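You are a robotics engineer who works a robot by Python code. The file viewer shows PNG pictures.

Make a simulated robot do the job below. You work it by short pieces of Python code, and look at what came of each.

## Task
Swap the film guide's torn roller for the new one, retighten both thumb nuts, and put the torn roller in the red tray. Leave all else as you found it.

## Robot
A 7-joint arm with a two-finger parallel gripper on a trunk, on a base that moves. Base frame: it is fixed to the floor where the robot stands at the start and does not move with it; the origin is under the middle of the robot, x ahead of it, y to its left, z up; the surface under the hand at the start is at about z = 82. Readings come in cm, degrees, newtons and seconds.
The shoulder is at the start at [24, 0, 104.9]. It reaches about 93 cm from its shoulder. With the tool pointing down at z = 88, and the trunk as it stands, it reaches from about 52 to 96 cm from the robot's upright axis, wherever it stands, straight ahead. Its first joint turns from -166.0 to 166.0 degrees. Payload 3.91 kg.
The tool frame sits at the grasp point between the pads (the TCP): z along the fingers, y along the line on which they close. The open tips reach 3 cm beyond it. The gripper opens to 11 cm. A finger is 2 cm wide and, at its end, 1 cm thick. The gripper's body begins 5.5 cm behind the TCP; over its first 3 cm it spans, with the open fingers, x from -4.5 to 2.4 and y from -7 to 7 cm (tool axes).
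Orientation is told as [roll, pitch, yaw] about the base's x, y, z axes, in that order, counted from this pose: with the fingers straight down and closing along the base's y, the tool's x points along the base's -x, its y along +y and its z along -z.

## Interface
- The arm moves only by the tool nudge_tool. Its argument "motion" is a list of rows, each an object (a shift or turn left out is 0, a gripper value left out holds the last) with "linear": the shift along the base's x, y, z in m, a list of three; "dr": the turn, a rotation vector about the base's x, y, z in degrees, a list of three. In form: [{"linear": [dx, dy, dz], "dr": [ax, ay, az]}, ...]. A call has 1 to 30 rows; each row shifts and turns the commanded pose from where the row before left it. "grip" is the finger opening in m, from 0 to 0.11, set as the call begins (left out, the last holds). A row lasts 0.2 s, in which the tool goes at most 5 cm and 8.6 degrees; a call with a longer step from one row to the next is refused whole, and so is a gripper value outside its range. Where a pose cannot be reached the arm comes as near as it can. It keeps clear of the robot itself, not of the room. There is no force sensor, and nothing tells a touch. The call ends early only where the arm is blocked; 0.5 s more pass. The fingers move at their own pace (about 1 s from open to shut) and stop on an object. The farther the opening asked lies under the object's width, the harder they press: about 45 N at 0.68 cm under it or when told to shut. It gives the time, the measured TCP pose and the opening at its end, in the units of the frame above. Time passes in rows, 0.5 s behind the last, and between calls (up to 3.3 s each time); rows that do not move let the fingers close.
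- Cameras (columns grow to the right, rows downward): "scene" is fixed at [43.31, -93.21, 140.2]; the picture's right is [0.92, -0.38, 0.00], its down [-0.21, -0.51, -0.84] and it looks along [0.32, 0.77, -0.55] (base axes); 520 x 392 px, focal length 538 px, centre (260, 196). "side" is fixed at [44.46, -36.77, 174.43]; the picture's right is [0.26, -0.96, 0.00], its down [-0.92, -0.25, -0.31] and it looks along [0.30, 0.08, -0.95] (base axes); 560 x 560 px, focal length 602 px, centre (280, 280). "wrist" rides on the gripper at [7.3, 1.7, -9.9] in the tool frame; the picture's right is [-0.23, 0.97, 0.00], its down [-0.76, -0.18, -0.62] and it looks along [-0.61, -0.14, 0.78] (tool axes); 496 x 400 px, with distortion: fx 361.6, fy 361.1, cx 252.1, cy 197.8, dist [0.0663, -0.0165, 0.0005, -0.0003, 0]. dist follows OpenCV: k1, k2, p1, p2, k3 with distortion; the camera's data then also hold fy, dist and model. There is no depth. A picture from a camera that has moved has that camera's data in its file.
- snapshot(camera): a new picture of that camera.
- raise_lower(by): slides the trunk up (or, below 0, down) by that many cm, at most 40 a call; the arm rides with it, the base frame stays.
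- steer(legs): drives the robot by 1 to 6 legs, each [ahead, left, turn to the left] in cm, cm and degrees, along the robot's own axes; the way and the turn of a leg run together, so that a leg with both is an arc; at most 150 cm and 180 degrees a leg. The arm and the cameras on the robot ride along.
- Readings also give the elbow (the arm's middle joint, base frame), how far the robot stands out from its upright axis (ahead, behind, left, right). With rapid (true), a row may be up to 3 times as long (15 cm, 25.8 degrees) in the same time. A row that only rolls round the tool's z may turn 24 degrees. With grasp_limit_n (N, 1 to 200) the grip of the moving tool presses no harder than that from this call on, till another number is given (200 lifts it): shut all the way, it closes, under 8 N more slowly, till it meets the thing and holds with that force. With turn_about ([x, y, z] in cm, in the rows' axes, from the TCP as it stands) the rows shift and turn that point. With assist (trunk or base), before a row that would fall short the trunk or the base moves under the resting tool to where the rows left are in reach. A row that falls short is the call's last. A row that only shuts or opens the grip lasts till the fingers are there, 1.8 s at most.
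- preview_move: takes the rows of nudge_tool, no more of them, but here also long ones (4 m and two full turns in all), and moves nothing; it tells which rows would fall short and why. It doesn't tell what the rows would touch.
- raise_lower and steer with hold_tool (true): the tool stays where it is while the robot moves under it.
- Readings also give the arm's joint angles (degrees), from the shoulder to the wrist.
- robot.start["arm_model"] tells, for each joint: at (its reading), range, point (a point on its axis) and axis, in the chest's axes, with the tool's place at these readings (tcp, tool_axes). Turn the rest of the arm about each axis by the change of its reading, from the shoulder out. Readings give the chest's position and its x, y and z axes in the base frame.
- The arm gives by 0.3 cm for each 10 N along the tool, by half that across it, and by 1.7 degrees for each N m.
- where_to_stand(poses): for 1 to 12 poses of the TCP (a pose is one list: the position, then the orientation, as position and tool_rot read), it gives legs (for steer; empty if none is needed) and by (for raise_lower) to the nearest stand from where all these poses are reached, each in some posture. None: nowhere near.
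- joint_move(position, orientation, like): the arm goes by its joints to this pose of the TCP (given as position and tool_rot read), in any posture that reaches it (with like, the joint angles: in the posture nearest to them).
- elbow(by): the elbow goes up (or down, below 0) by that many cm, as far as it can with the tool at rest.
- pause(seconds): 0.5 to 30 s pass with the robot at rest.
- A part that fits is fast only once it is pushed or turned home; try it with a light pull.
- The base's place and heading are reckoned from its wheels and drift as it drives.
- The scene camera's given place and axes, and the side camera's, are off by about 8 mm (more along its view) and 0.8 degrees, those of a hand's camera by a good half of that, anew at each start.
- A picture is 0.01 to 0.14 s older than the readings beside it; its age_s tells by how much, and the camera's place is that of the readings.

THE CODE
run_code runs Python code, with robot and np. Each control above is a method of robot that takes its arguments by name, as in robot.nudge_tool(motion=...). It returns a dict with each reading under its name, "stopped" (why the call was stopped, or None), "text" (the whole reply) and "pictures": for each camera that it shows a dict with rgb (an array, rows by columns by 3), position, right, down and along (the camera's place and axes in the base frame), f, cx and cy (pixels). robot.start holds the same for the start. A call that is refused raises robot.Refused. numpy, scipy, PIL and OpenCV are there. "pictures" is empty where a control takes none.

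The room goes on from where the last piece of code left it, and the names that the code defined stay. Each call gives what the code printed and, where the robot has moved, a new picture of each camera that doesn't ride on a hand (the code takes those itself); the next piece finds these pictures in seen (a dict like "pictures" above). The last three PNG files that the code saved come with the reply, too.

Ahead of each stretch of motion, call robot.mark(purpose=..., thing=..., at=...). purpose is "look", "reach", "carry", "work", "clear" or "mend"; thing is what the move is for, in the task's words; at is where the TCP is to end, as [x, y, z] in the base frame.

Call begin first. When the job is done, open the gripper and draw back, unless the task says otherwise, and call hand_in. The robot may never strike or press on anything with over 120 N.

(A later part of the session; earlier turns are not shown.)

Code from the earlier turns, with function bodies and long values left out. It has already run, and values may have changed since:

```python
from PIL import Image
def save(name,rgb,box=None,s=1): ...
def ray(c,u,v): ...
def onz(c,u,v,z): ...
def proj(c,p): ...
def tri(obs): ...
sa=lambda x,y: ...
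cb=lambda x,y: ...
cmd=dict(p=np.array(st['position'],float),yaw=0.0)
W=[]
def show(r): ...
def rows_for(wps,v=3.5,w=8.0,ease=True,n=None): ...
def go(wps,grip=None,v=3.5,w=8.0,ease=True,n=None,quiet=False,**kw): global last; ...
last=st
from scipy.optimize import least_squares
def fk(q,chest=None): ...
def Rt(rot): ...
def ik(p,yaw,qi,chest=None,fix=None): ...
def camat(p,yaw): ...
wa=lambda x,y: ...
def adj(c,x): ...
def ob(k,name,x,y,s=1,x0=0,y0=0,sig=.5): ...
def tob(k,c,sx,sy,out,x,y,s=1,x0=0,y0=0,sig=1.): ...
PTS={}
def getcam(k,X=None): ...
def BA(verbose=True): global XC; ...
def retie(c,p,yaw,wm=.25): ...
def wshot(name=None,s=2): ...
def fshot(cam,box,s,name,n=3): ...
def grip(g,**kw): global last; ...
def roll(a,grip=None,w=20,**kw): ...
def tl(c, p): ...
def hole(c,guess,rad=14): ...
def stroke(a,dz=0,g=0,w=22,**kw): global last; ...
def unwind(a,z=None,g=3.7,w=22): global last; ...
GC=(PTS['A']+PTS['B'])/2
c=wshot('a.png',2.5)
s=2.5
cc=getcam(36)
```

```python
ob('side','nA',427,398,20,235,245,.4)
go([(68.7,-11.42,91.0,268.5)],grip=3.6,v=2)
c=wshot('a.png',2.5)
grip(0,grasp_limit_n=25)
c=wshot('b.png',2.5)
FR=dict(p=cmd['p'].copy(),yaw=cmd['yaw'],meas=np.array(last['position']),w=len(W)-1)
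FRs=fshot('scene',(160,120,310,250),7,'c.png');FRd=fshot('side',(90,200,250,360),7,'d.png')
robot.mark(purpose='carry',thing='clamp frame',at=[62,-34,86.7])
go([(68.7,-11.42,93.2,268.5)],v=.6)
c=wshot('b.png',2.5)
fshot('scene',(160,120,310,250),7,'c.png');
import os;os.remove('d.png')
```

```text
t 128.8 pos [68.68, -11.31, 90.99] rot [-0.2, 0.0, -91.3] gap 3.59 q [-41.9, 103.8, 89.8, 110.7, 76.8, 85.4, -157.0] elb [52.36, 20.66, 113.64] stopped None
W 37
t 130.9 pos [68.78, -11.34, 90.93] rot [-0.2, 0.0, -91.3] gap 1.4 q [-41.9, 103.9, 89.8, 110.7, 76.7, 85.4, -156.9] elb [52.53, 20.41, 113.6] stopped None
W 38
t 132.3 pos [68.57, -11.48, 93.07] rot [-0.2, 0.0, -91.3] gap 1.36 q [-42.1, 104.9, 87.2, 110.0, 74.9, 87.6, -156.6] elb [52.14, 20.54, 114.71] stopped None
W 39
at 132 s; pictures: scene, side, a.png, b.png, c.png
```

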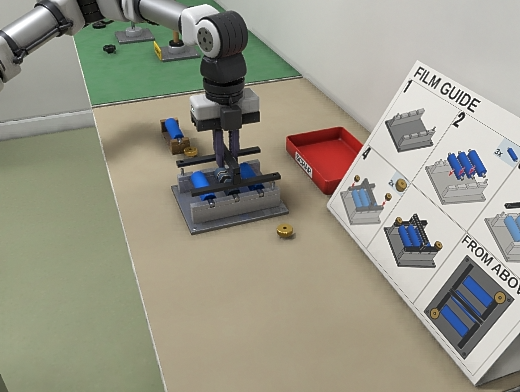

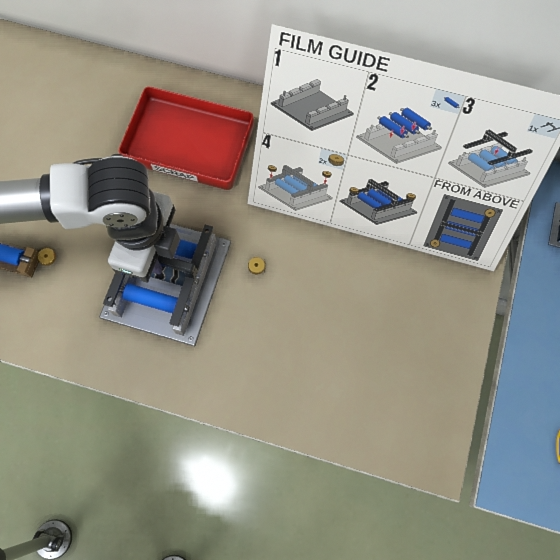

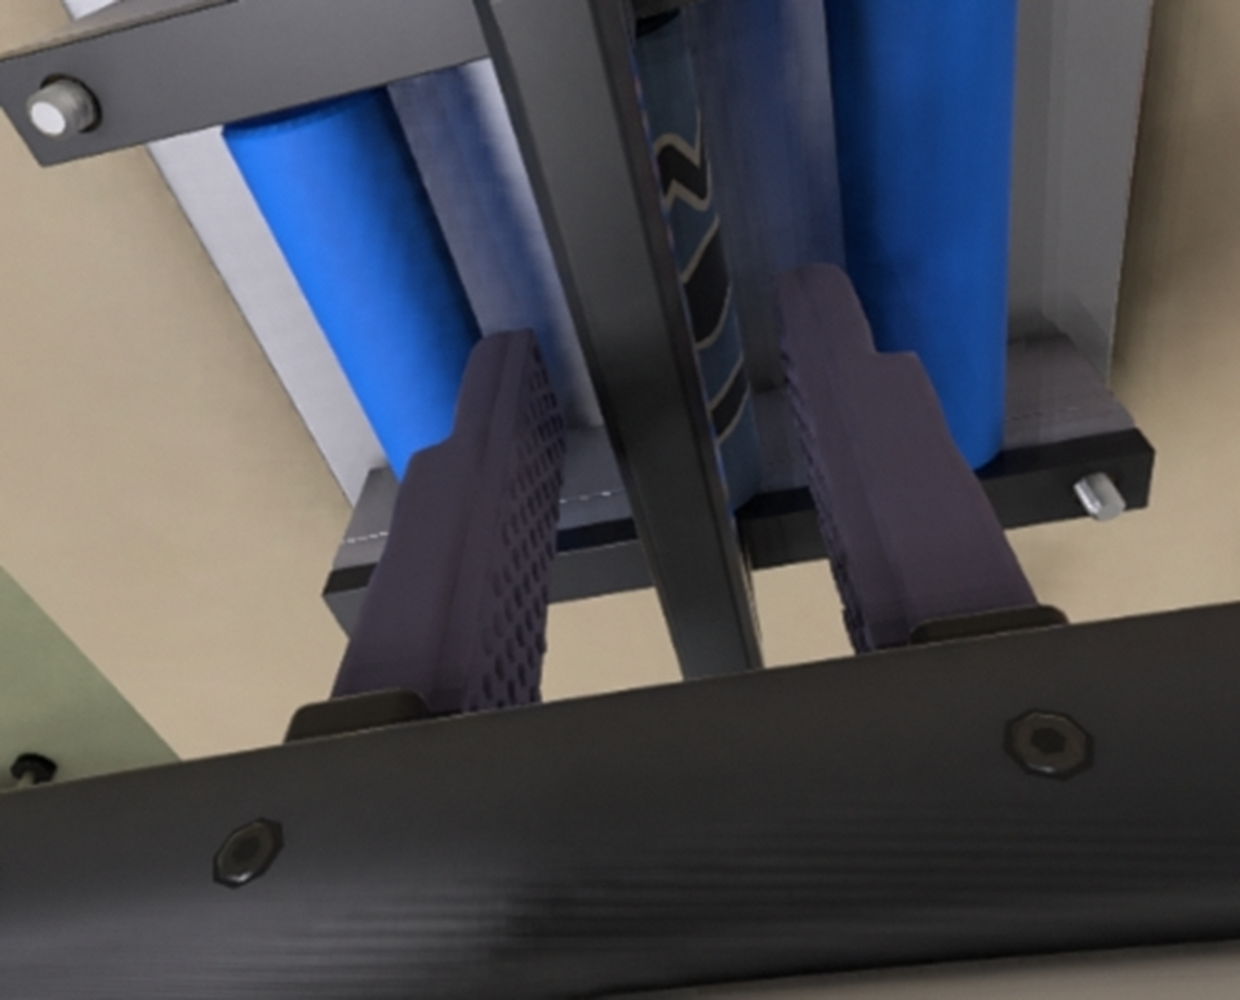

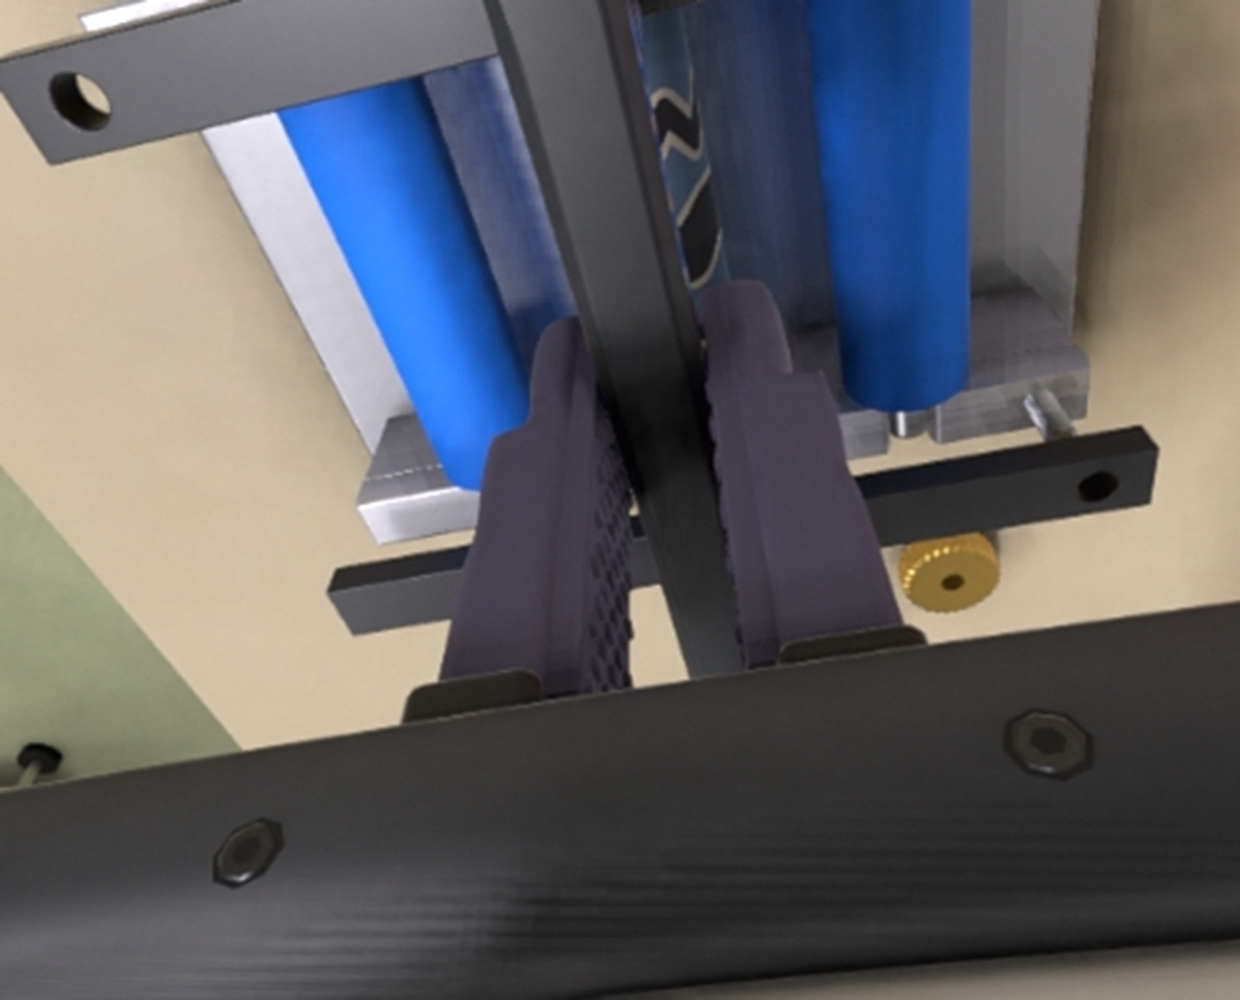

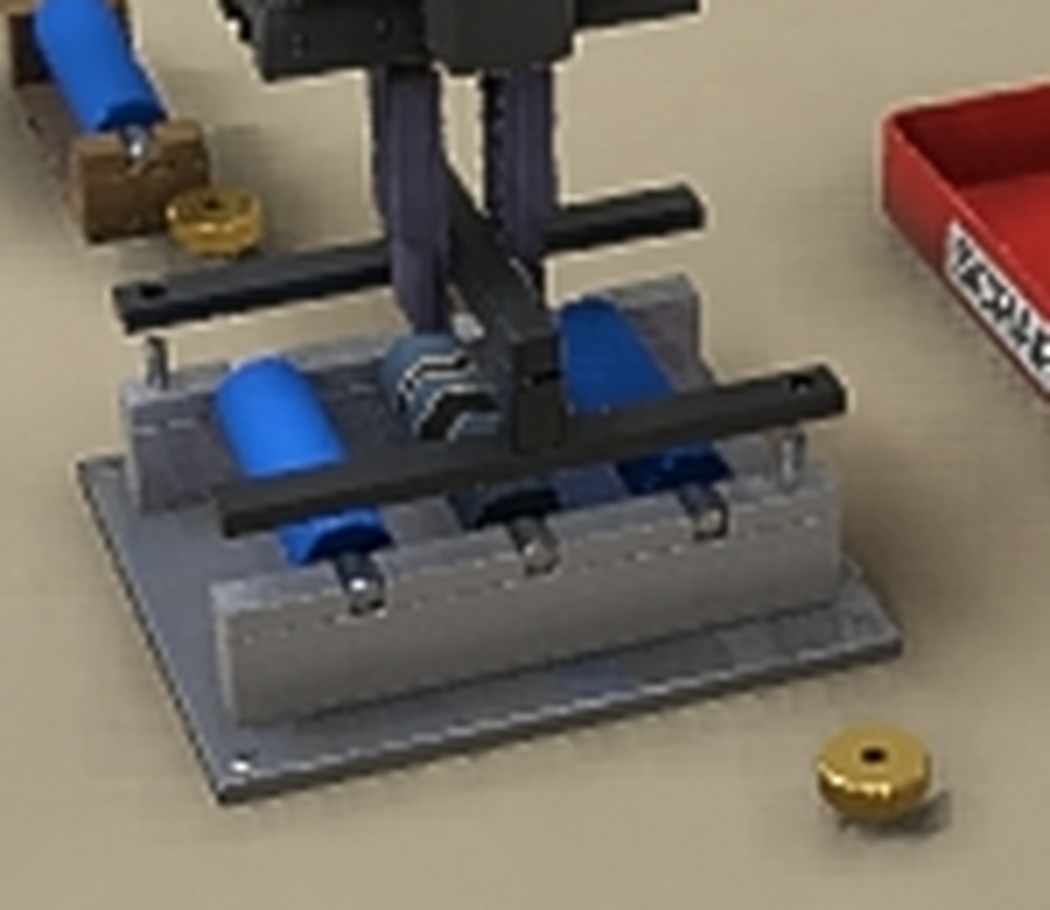

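```python
wp=[(68.6,-12,94.3,268),(66,-22,94,260),(62.8,-31.5,91.5,251),(62,-34,89,248),(62,-34,87.4,248)]
rows,_=rows_for(wp+[(62,-34,86.6,248)],v=2.5)
pv=robot.preview_move(motion=rows)['text'];print(pv)
if pv.startswith('every'):
    go(wp,v=2.5)
    go([(62,-34,86.55,248)],n=4)
    c=wshot('b.png',2.5)
    fshot('scene',(150,190,310,330),7,'c.png');
```

```text
every row is in reach
t 135.3 pos [62.07, -34.04, 87.44] rot [-0.1, 0.0, -111.8] gap 1.36 q [-8.6, 101.4, 95.3, 101.2, 79.6, 82.7, -159.6] elb [59.53, 1.91, 111.92] stopped None
t 136.3 pos [62.1, -34.13, 86.62] rot [-0.1, 0.0, -111.8] gap 1.36 q [-8.5, 100.9, 95.9, 101.1, 80.2, 82.2, -159.6] elb [59.41, 1.68, 111.16] stopped None
W 40
at 136 s; pictures: scene, side, b.png, c.png
```

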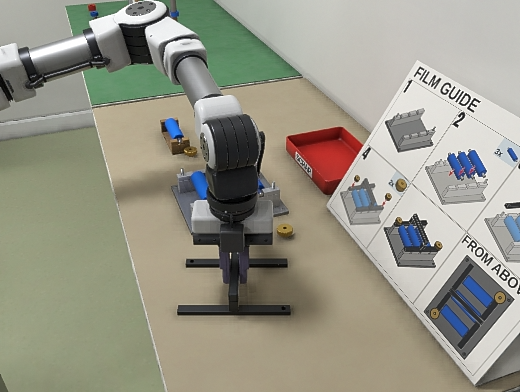

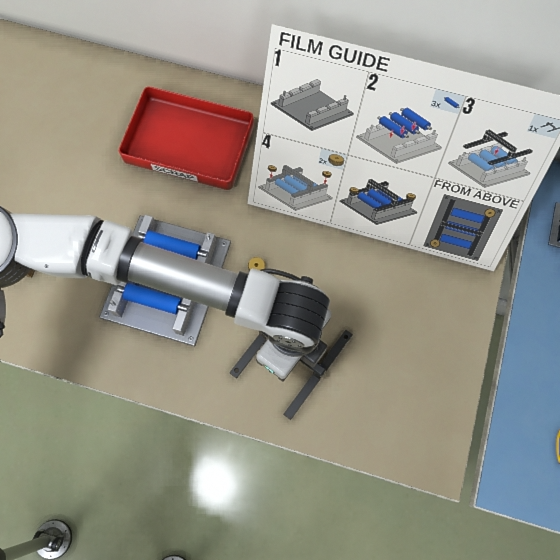

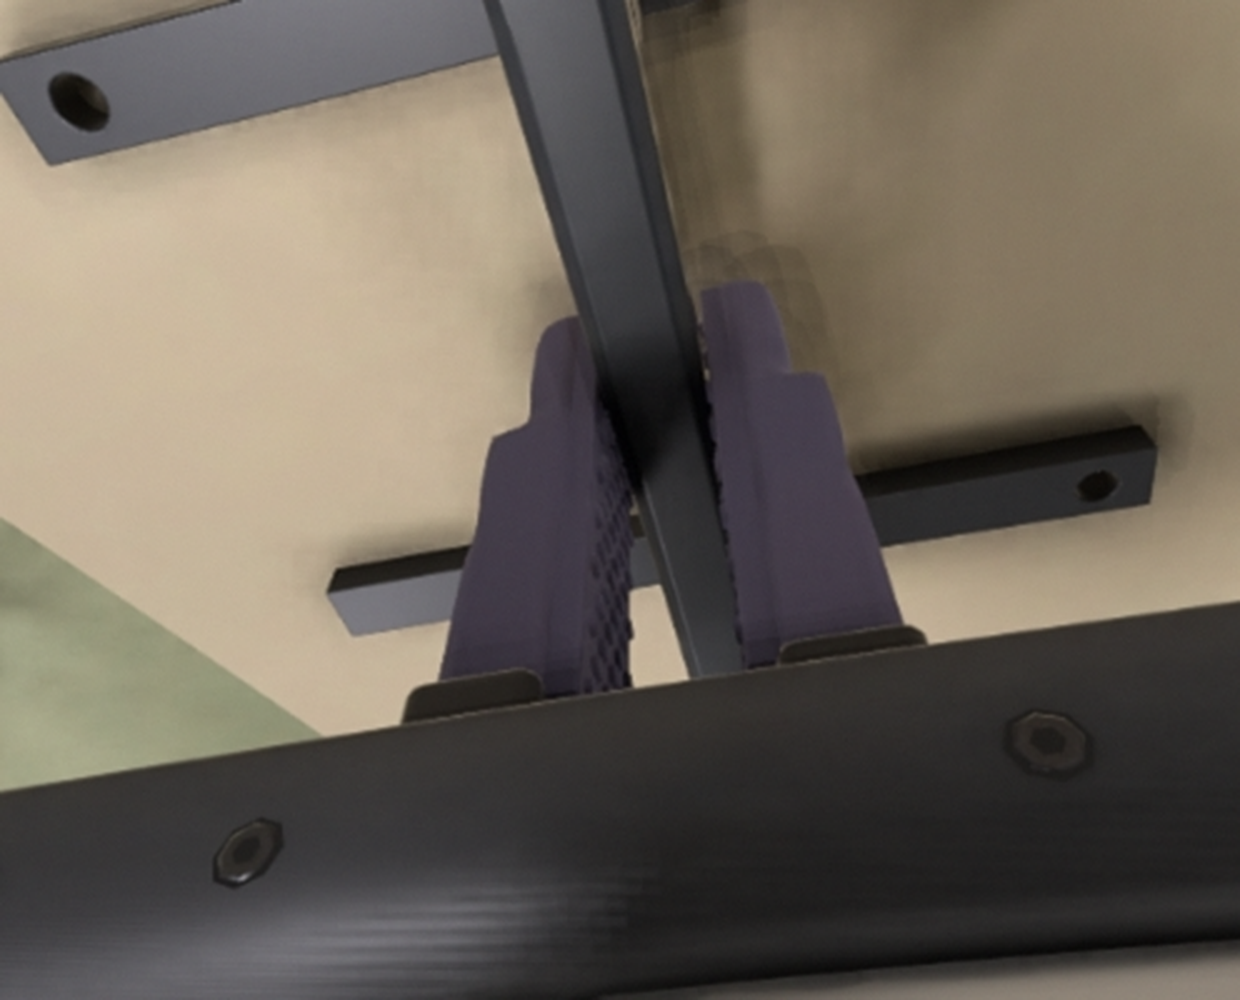

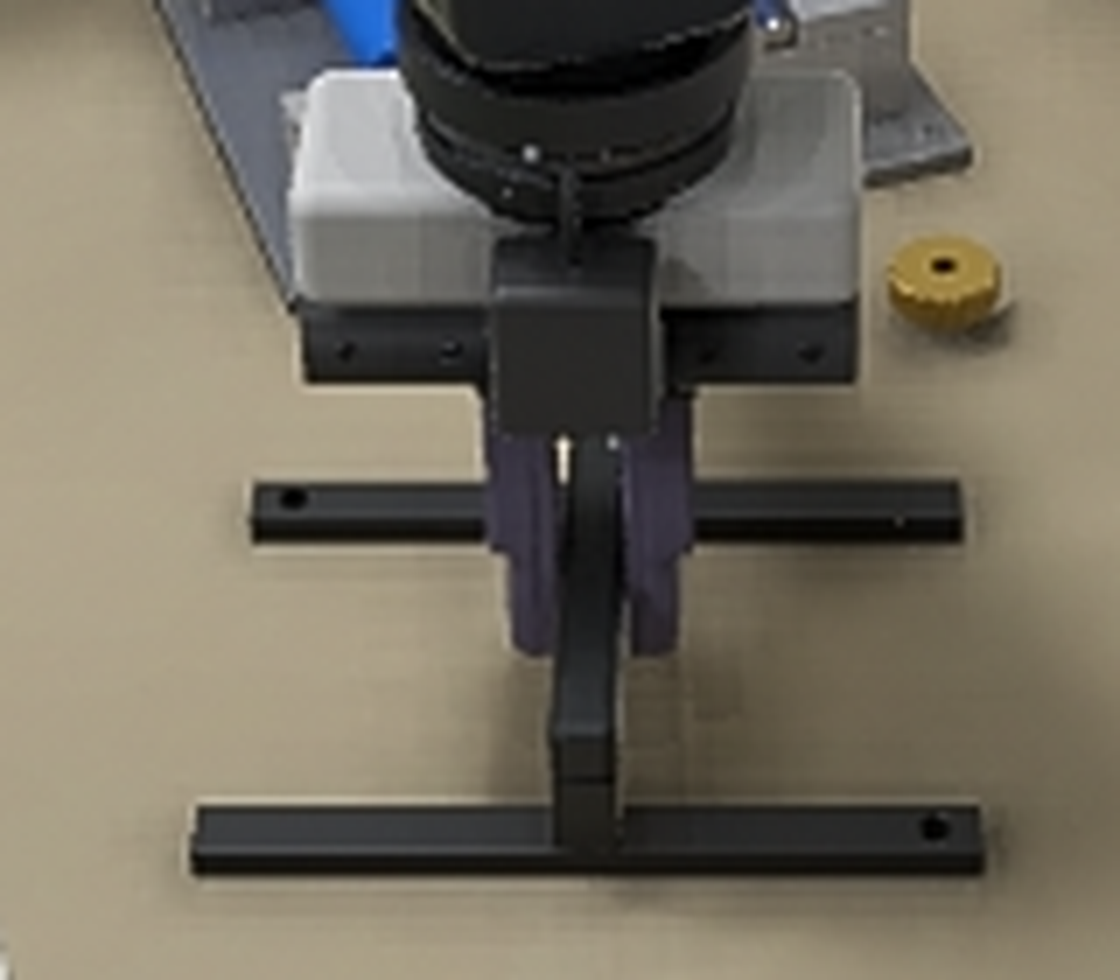

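```python
FRT=dict(p=cmd['p'].copy(),yaw=cmd['yaw'],meas=np.array(last['position']),w=40)
robot.mark(purpose='clear',thing='clamp frame',at=[62,-34,91])
grip(3.4)
c=wshot('a.png',2.5)
robot.mark(purpose='reach',thing='torn roller',at=[68.7,-11.42,87.9])
go([(62,-34,90.5,248),(63.5,-29,93.5,253),(67.5,-15,95,265),(68.7,-11.42,93.2,268.5)],v=3.2)
c=wshot('b.png',2.5)
fshot('scene',(160,120,310,250),7,'c.png');
```

```text
t 137.1 pos [62.17, -34.1, 86.49] rot [-0.1, 0.0, -111.8] gap 3.39 q [-8.5, 100.9, 96.0, 101.2, 80.3, 82.1, -159.7] elb [59.46, 1.6, 111.51] stopped None
W 41
t 139.8 pos [68.77, -11.35, 93.15] rot [-0.2, 0.3, -91.6] gap 3.39 q [-42.2, 105.7, 87.3, 109.9, 74.3, 87.4, -156.1] elb [52.14, 20.77, 114.51] stopped None
W 42
at 140 s; pictures: scene, side, a.png, b.png, c.png
```

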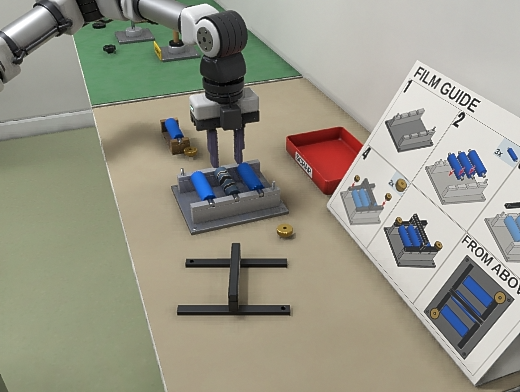

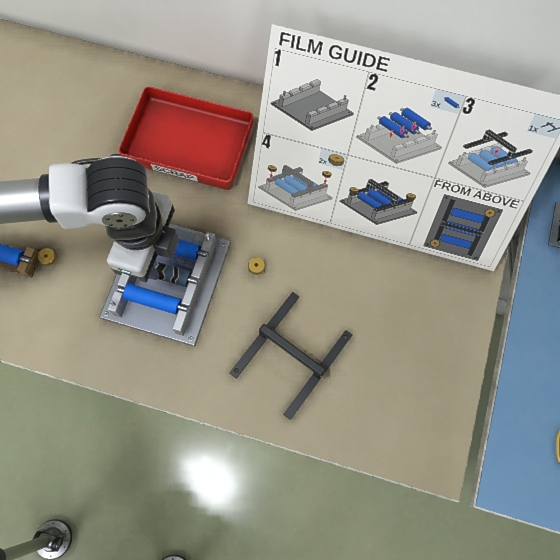

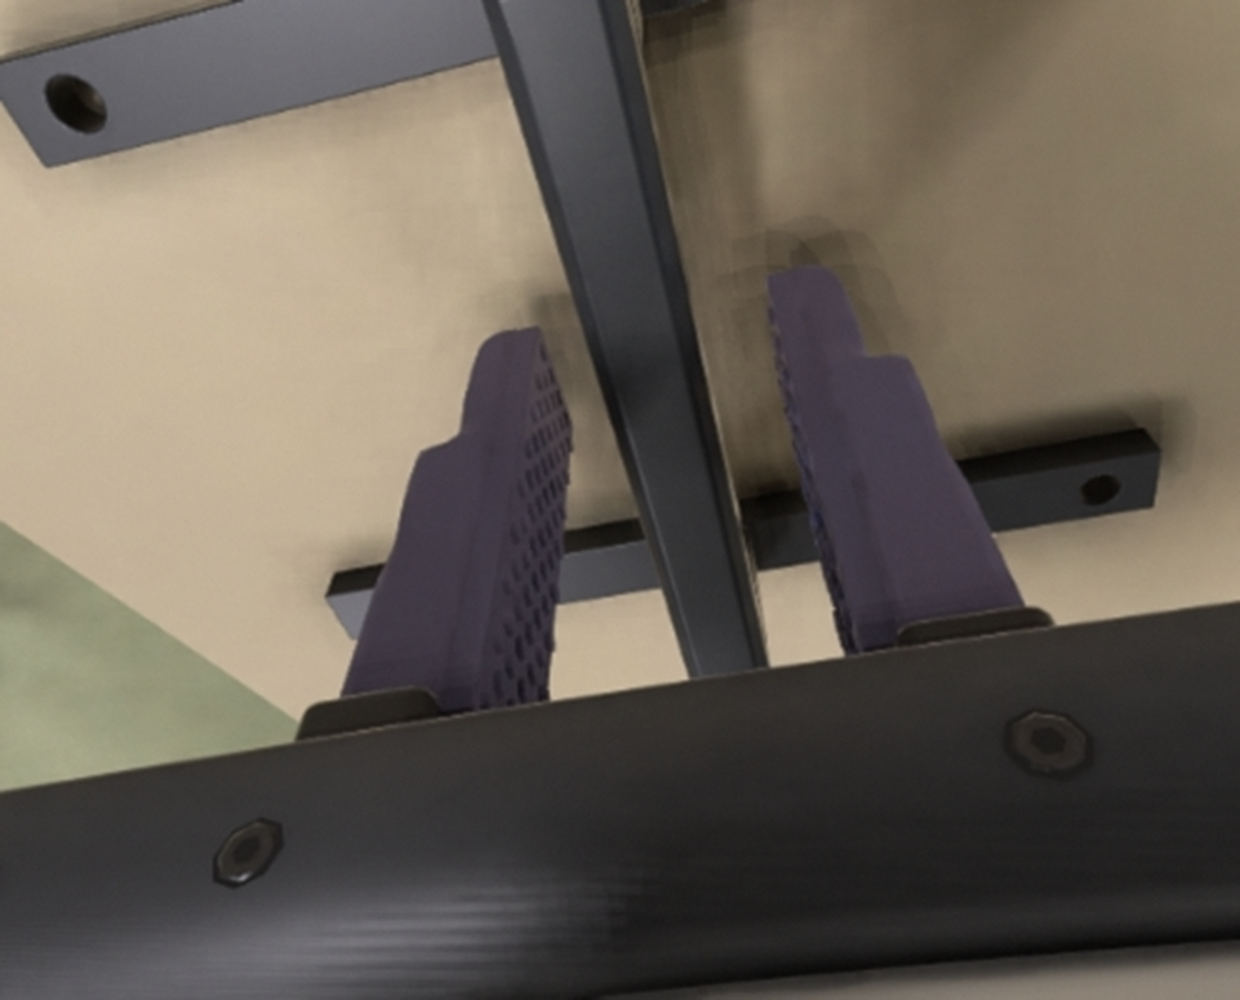

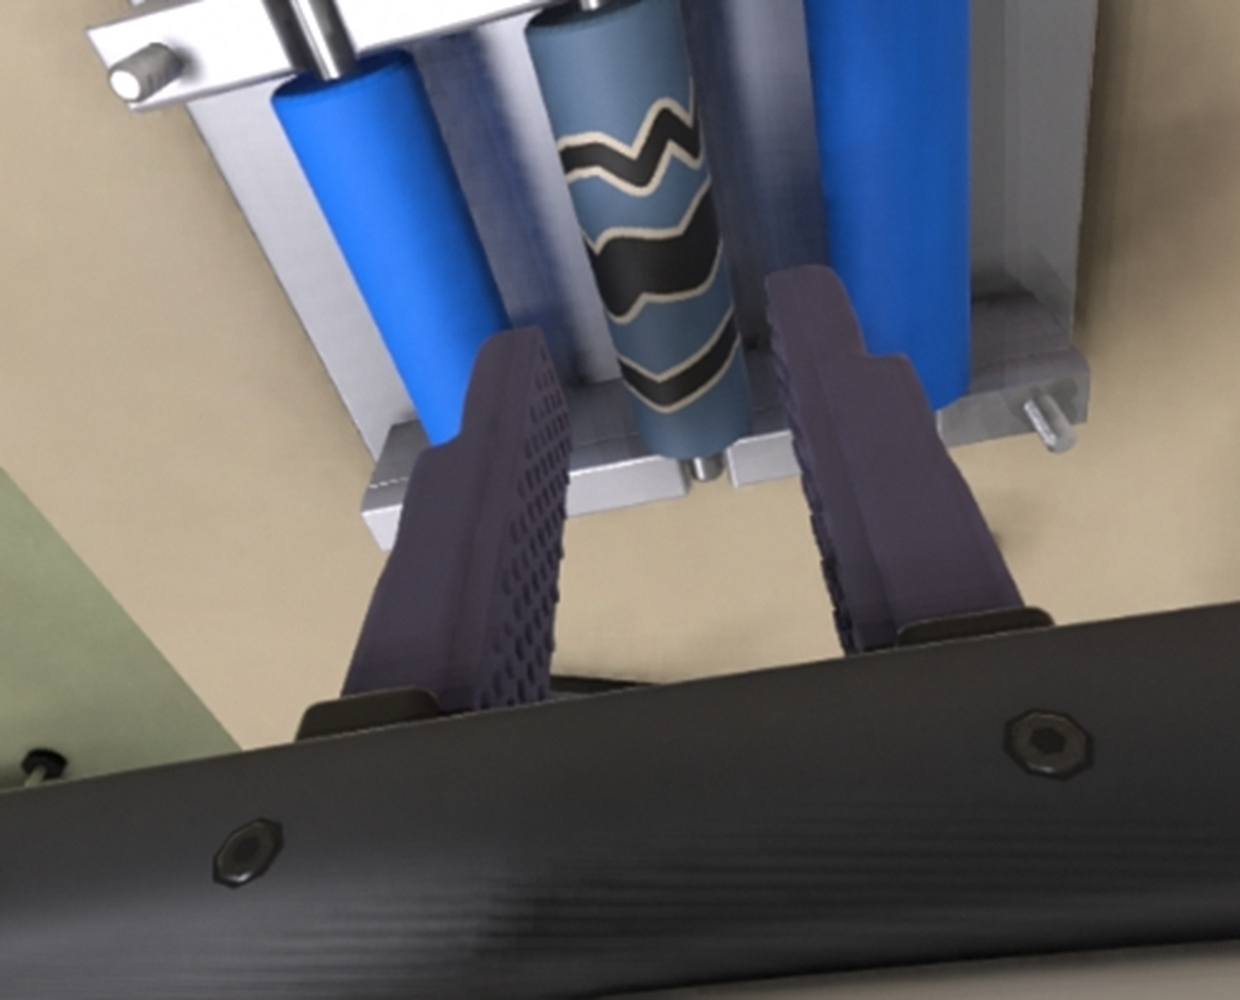

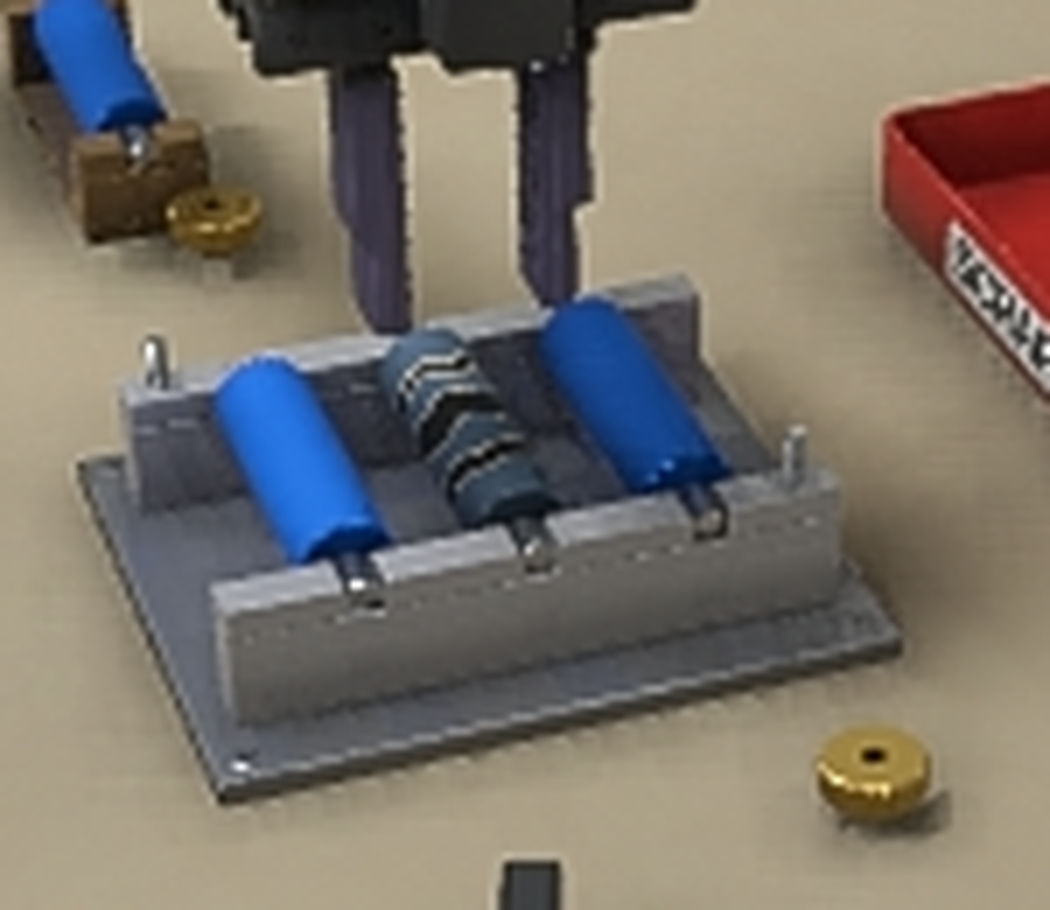

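```python
from PIL import ImageDraw
def rdist(c,u,v,P,d):
    o,r=ray(c,u,v);n=np.cross(r,d);n/=np.linalg.norm(n);return abs((o-P)@n)
def circ(P,d,r,n=40):
    a=np.cross(d,[0,0,1.]);a/=np.linalg.norm(a);b=np.cross(d,a)
    return [P+r*(np.cos(t)*a+np.sin(t)*b) for t in np.linspace(0,2*np.pi,n)]
def roller_lines(c,P,d,r,L,La,ra=.35):
    out=[circ(P+s*d*L/2,d,r) for s in(-1,1)]+[circ(P+s*d*La/2,d,ra) for s in(-1,1)]
    v=c['position']-P;v-=d*(v@d);D=np.linalg.norm(v);v/=D;a=np.cross(d,v)
    for s in(-1,1):
        off=r*(v*r/D+s*a*np.sqrt(1-(r/D)**2));out.append([P+off+d*t for t in np.linspace(-L/2,L/2,8)])
    return out
def overlay(name,c,rgb,lines,box=None,s=2.5,col=(255,0,0)):
    im=Image.fromarray(rgb);box=box or (0,0,im.width,im.height);im=im.crop(box);im=im.resize((int(im.width*s),int(im.height*s)),Image.LANCZOS)
    D=ImageDraw.Draw(im)
    for l in lines: D.line([tuple((proj(c,p)+.5-box[:2])*s) for p in l],fill=col,width=1)
    im.save(name)
def dirv(a,t=0): return np.array([-np.sin(np.radians(a)),np.cos(np.radians(a)),np.tan(np.radians(t))])/np.hypot(1,np.tan(np.radians(t)))
E=[(42,x/2.5-.5,y/2.5-.5) for x,y in [(527,35),(563,175),(600,305),(640,425),(682,15),(711,175),(735,320),(750,420)]]
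E+=[(1,180+x/5-.5,y/5-.5) for x,y in [(420,738),(650,697),(860,657),(440,884),(700,838),(900,806)]]
def f(x): return [rdist(getcam(k),u,v,np.array([x[0],-11.42,x[1]]),dirv(x[2]))-x[3] for k,u,v in E]
s_=least_squares(f,[68.7,86,-1.5,1.15]);print(s_.x,s_.fun)
TR=s_.x
P=np.array([TR[0],-11.42,TR[1]]);d=dirv(TR[2])
overlay('a.png',getcam(42),W[42]['rgb'],roller_lines(getcam(42),P,d,TR[3],8.8,11.8),(150,0,380,220),5)
overlay('b.png',getcam('scene'),seen['scene']['rgb'],roller_lines(getcam('scene'),P,d,TR[3],8.8,11.8),(190,150,270,215),14)
overlay('c.png',getcam(1),W[1]['rgb'],roller_lines(getcam(1),P,d,TR[3],8.8,11.8),(230,100,400,220),7)
```

```text
[68.61 85.91 -1.55  1.27] [-0.01  0.05  0.04 -0.08  0.03  0.04  0.   -0.07 -0.01 -0.01  0.02  0.02 -0.02  0.  ]
at 140 s; pictures: a.png, b.png, c.png
```

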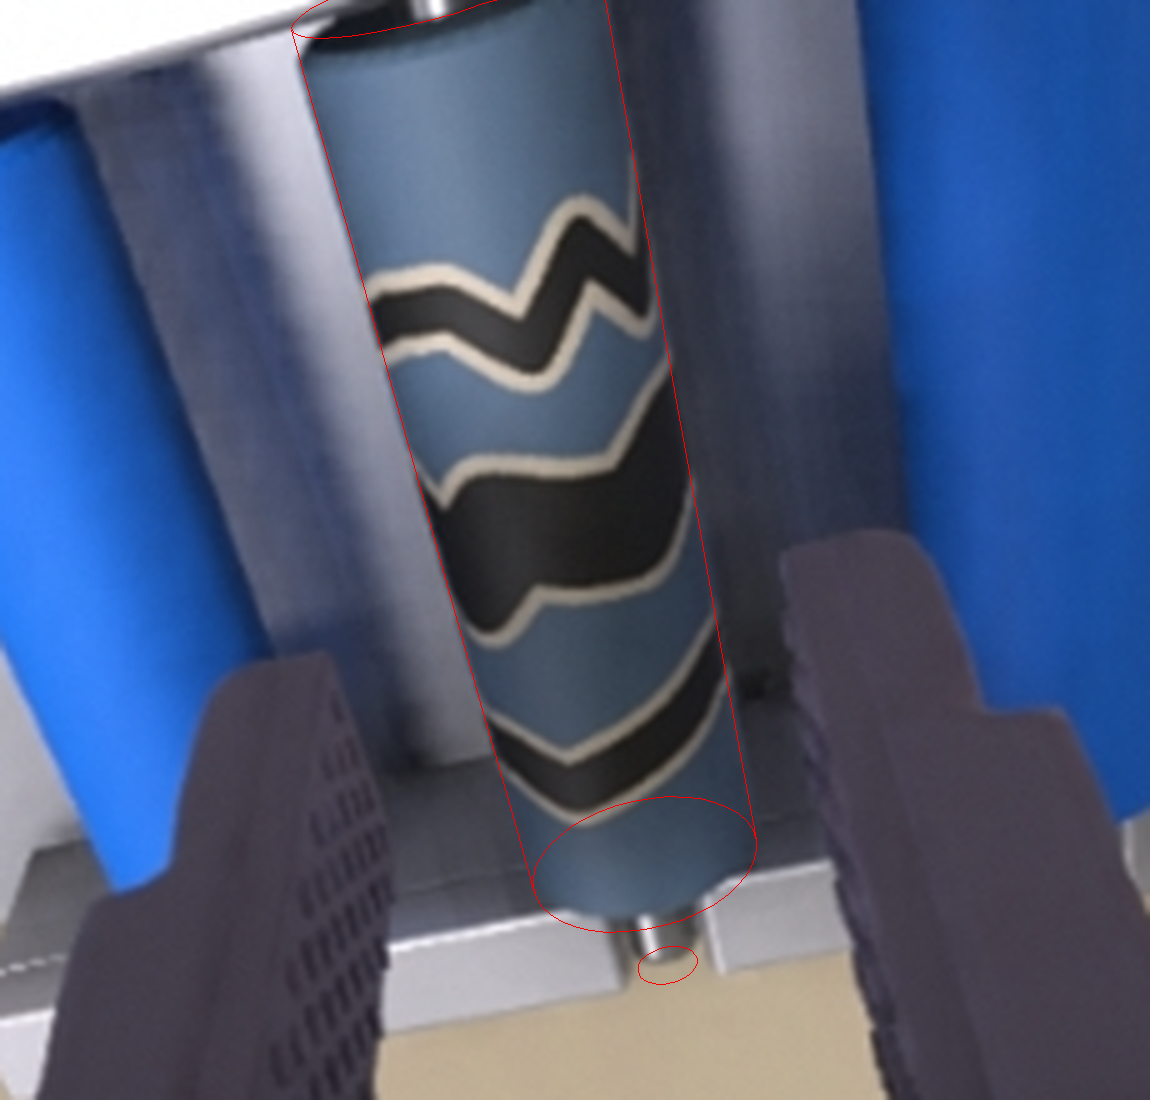

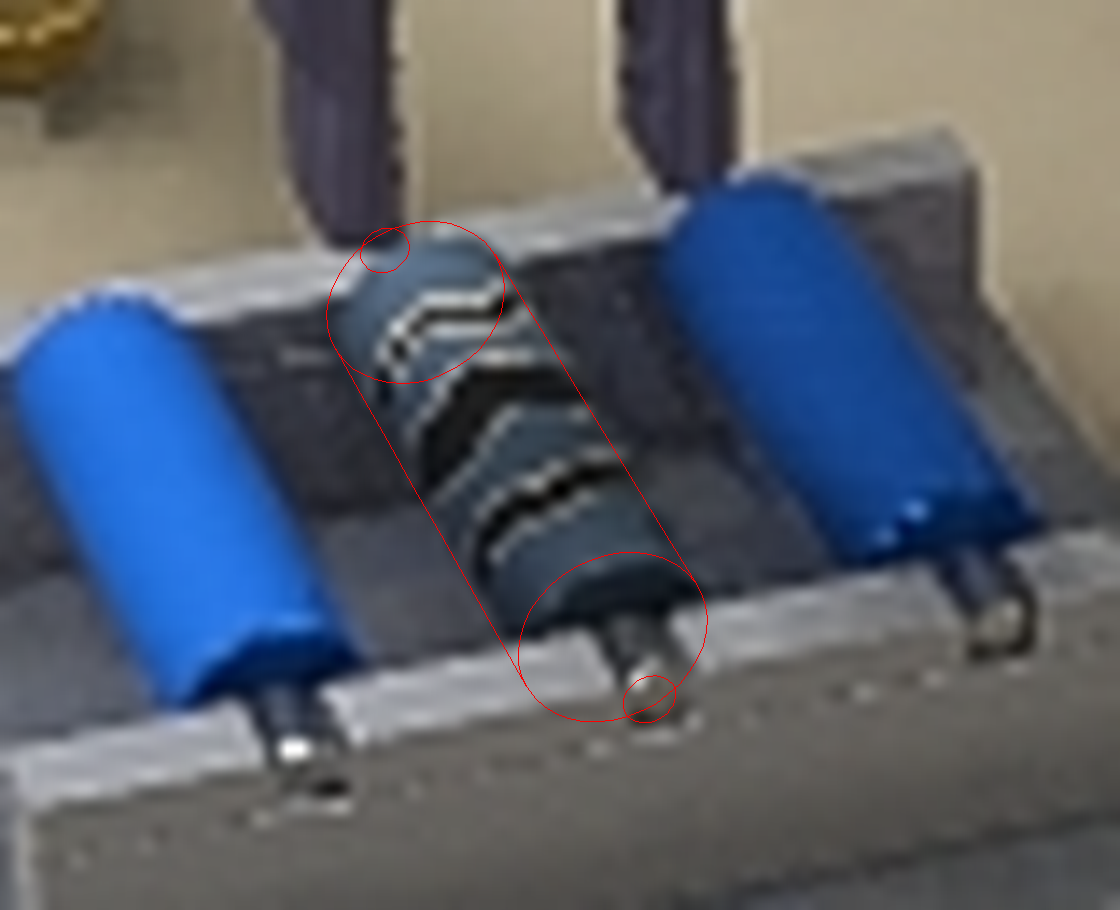

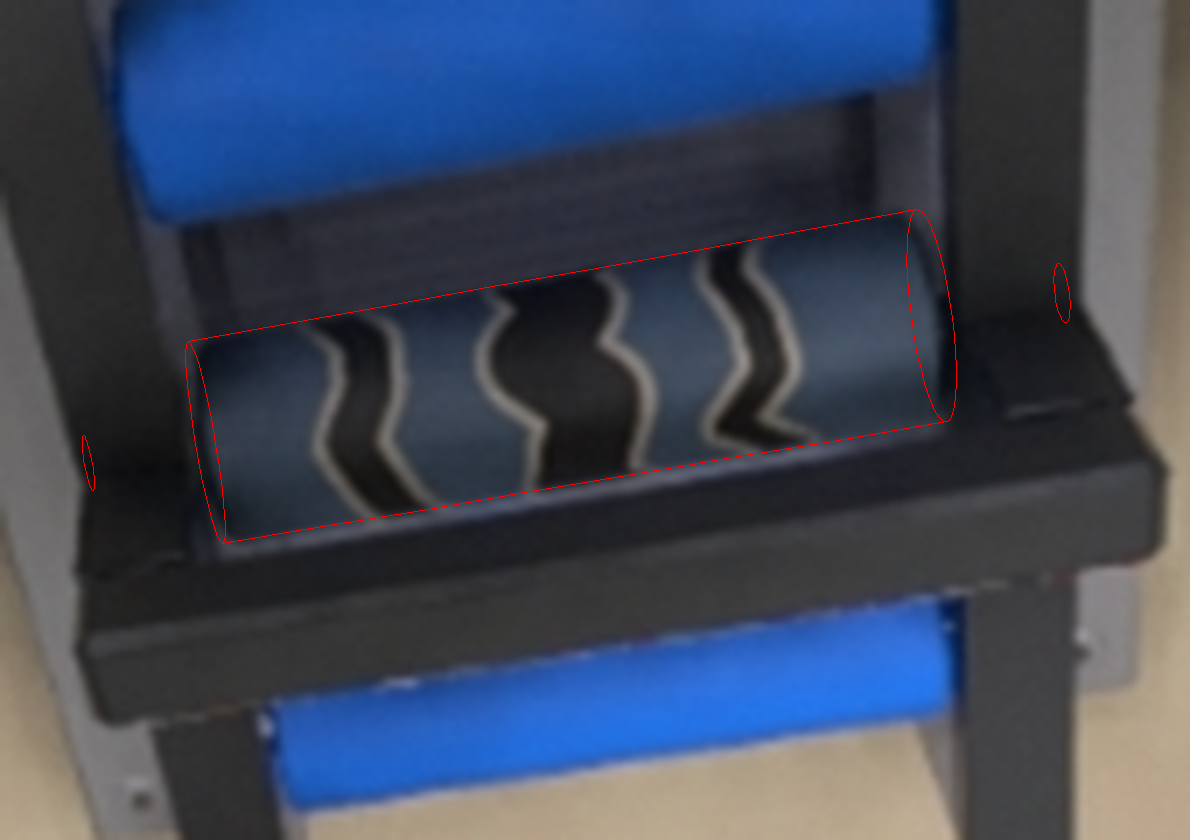

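```python
go([(68.64,-11.42,87.9,268.5)],grip=3.1,v=1.8)
c=wshot('a.png',2.5)
grip(0,grasp_limit_n=15)
c=wshot('a.png',2.5)
RL=dict(p=cmd['p'].copy(),yaw=cmd['yaw'],meas=np.array(last['position']),w=len(W)-1)
RLs=fshot('scene',(160,120,310,250),7,'c.png')
robot.mark(purpose='carry',thing='torn roller',at=[92.5,-7.5,85.8])
go([(68.64,-11.42,90.5,268.5)],v=.9)
c=wshot('b.png',2.5)
fshot('scene',(160,120,310,250),7,'c.png');
cd=getcam('side');cs=getcam('scene')
print([tri([(cd,a/2-.5,b/2-.5),(cs,140+x/5-.5,100+y/5-.5)]) for a,b,x,y in [(296,176,1008,136),(239,302,733,186),(462,364,935,405)]])
print(onz(cd,506/2-.5,226/2-.5,85.5))
print('floor',tri([(cd,303/2-.5,199/2-.5),(cs,140+998/5-.5,100+197/5-.5)]))
```

```text
t 141.1 pos [68.71, -11.56, 87.95] rot [-0.2, 0.3, -91.6] gap 3.09 q [-41.4, 102.4, 92.8, 111.4, 79.3, 83.2, -157.5] elb [52.79, 20.43, 111.82] stopped None
W 43
t 142.0 pos [68.71, -11.56, 87.94] rot [-0.2, 0.3, -91.6] gap 2.55 q [-41.4, 102.4, 92.8, 111.5, 79.3, 83.1, -157.5] elb [52.79, 20.43, 111.82] stopped None
W 44
t 143.3 pos [68.68, -11.43, 90.56] rot [-0.3, 0.3, -91.6] gap 2.54 q [-41.8, 103.0, 89.9, 111.0, 77.7, 85.7, -157.1] elb [52.47, 20.77, 113.19] stopped None
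W 45
[(array([100.26,   1.92,  85.23]), [0.03, 0.03]), (array([87.24,  2.6 , 85.03]), [0.14, 0.14]), (array([ 86.52, -17.28,  85.54]), [0.02, 0.02])]
[100.12 -17.18  85.5 ]
floor (array([99.96,  1.8 , 82.29]), [0.05, 0.05])
at 143 s; pictures: scene, side, a.png, b.png, c.png
```

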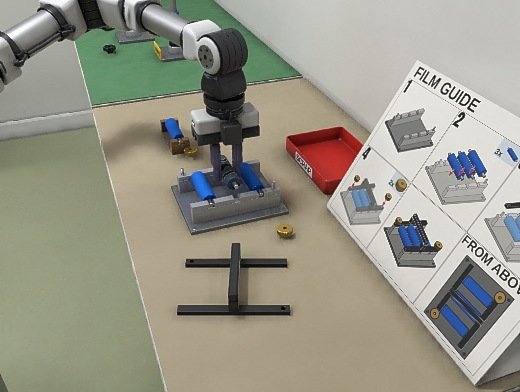

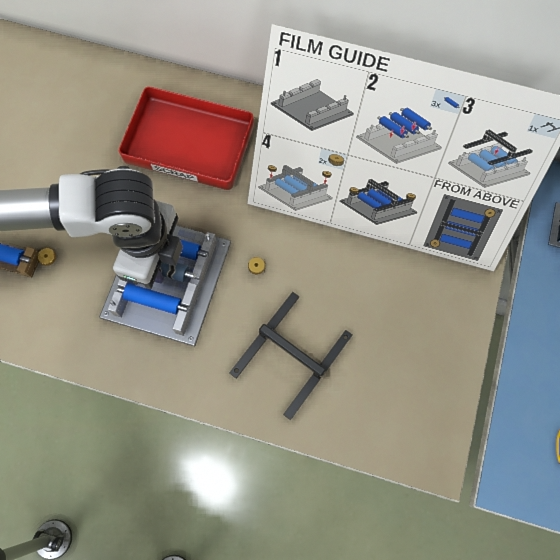

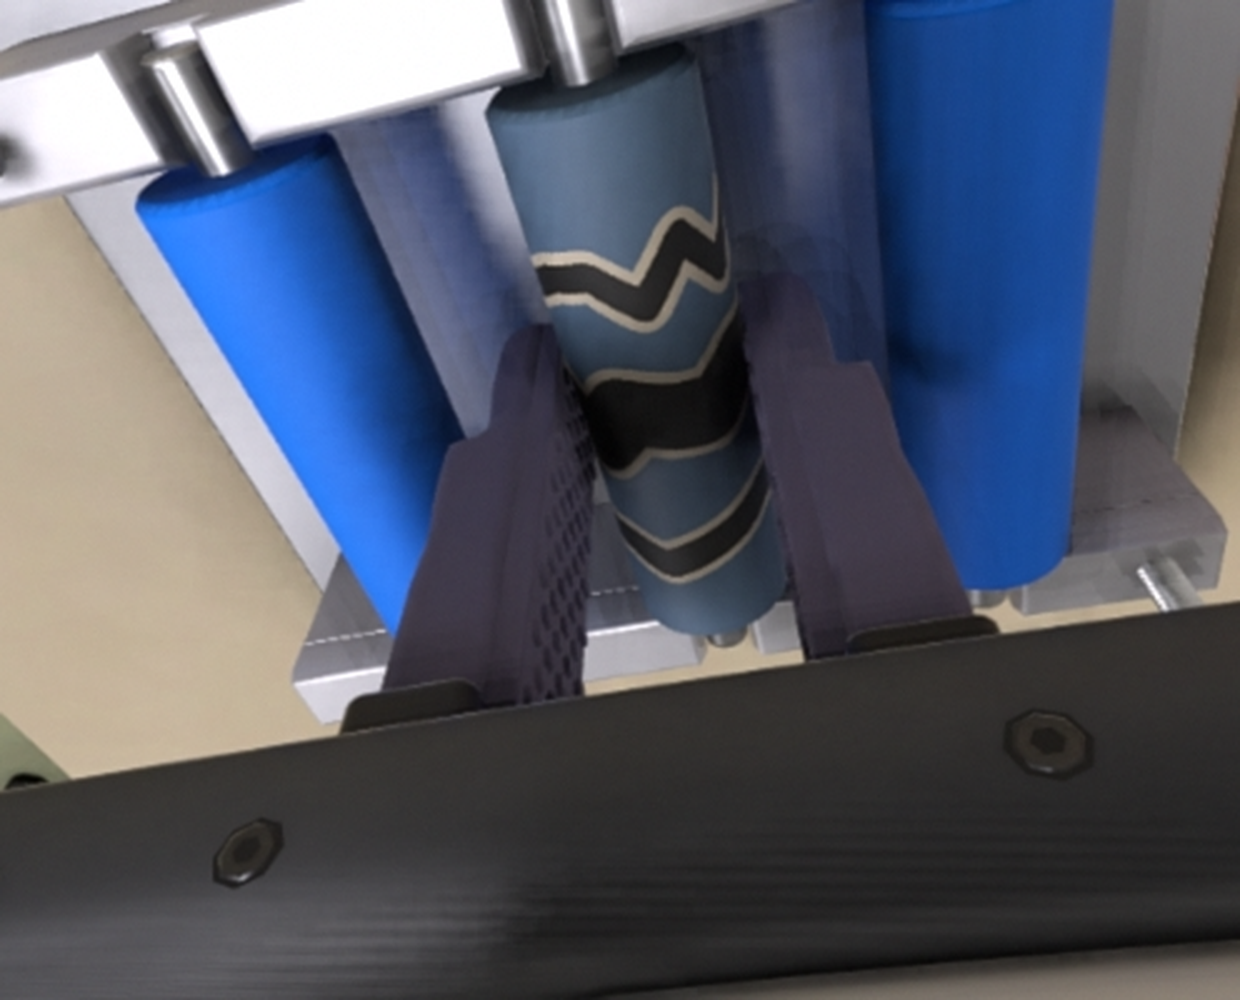

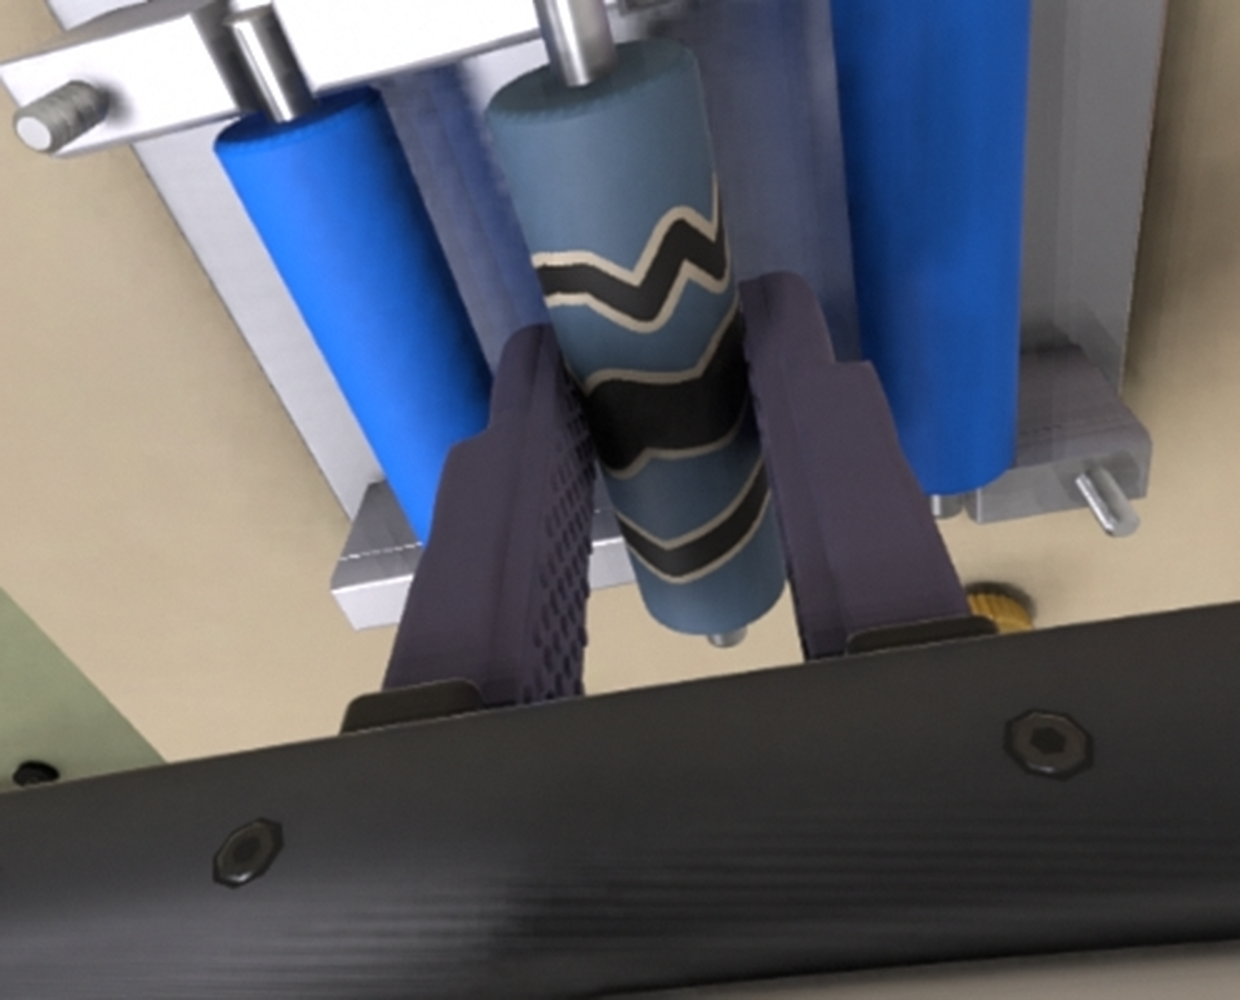

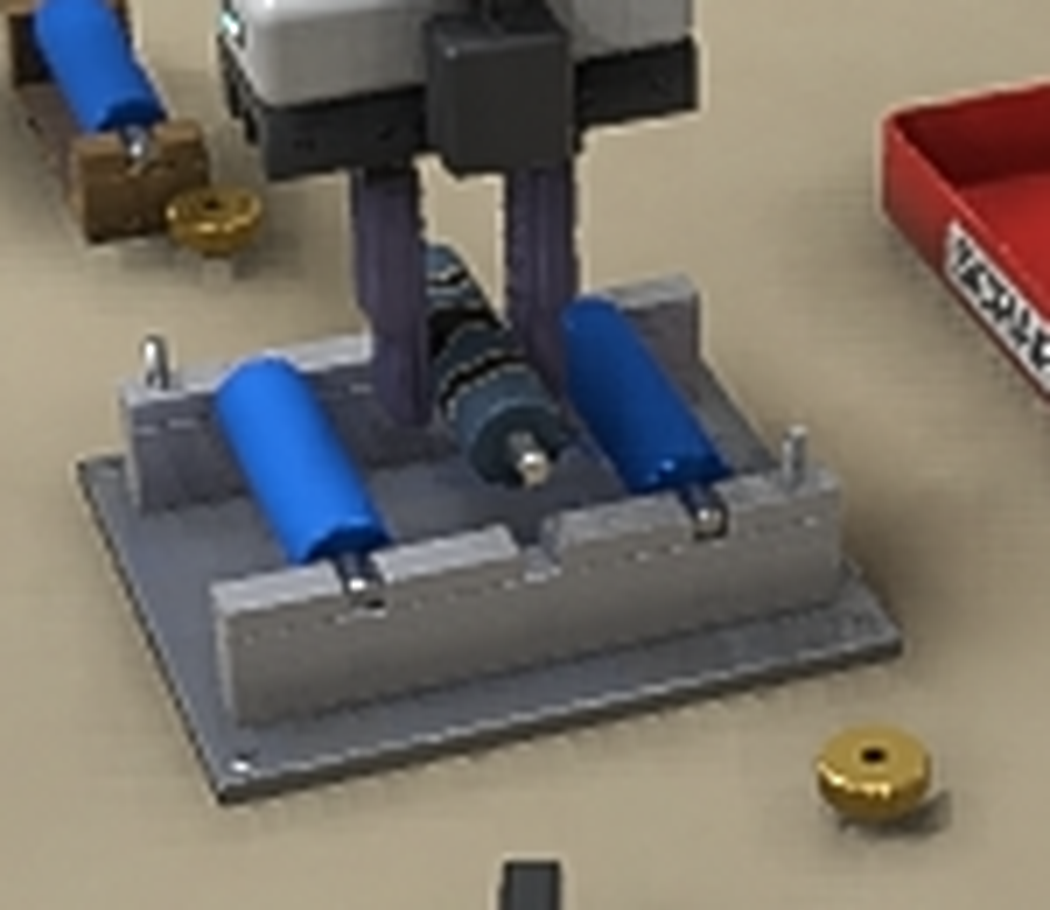

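```python
wp=[(69.5,-11.3,92.6,268.5),(76,-10,93.5,268.5),(88,-7.6,92.5,268.5),(92.5,-7,89.5,268.5),(92.7,-7,86.5,268.5)]
rows,_=rows_for(wp+[(92.7,-7,85.55,268.5)],v=2.8)
pv=robot.preview_move(motion=rows)['text'];print(pv)
if pv.startswith('every'):
    go(wp,v=2.8)
    go([(92.7,-7,85.55,268.5)],n=4)
    c=wshot('b.png',2.5)
    fshot('scene',(270,80,400,210),7,'c.png');
```

```text
every row is in reach
t 146.3 pos [92.78, -6.93, 86.53] rot [0.0, 0.0, -91.5] gap 2.54 q [-16.7, 94.8, 97.2, 45.4, 81.5, 88.2, -116.6] elb [59.26, 7.14, 107.69] stopped None
t 147.2 pos [92.69, -6.91, 85.74] rot [0.1, 0.0, -91.5] gap 2.54 q [-16.8, 94.2, 97.5, 45.6, 81.8, 87.5, -116.8] elb [59.11, 7.0, 107.21] stopped None
W 46
at 147 s; pictures: scene, side, b.png, c.png
```

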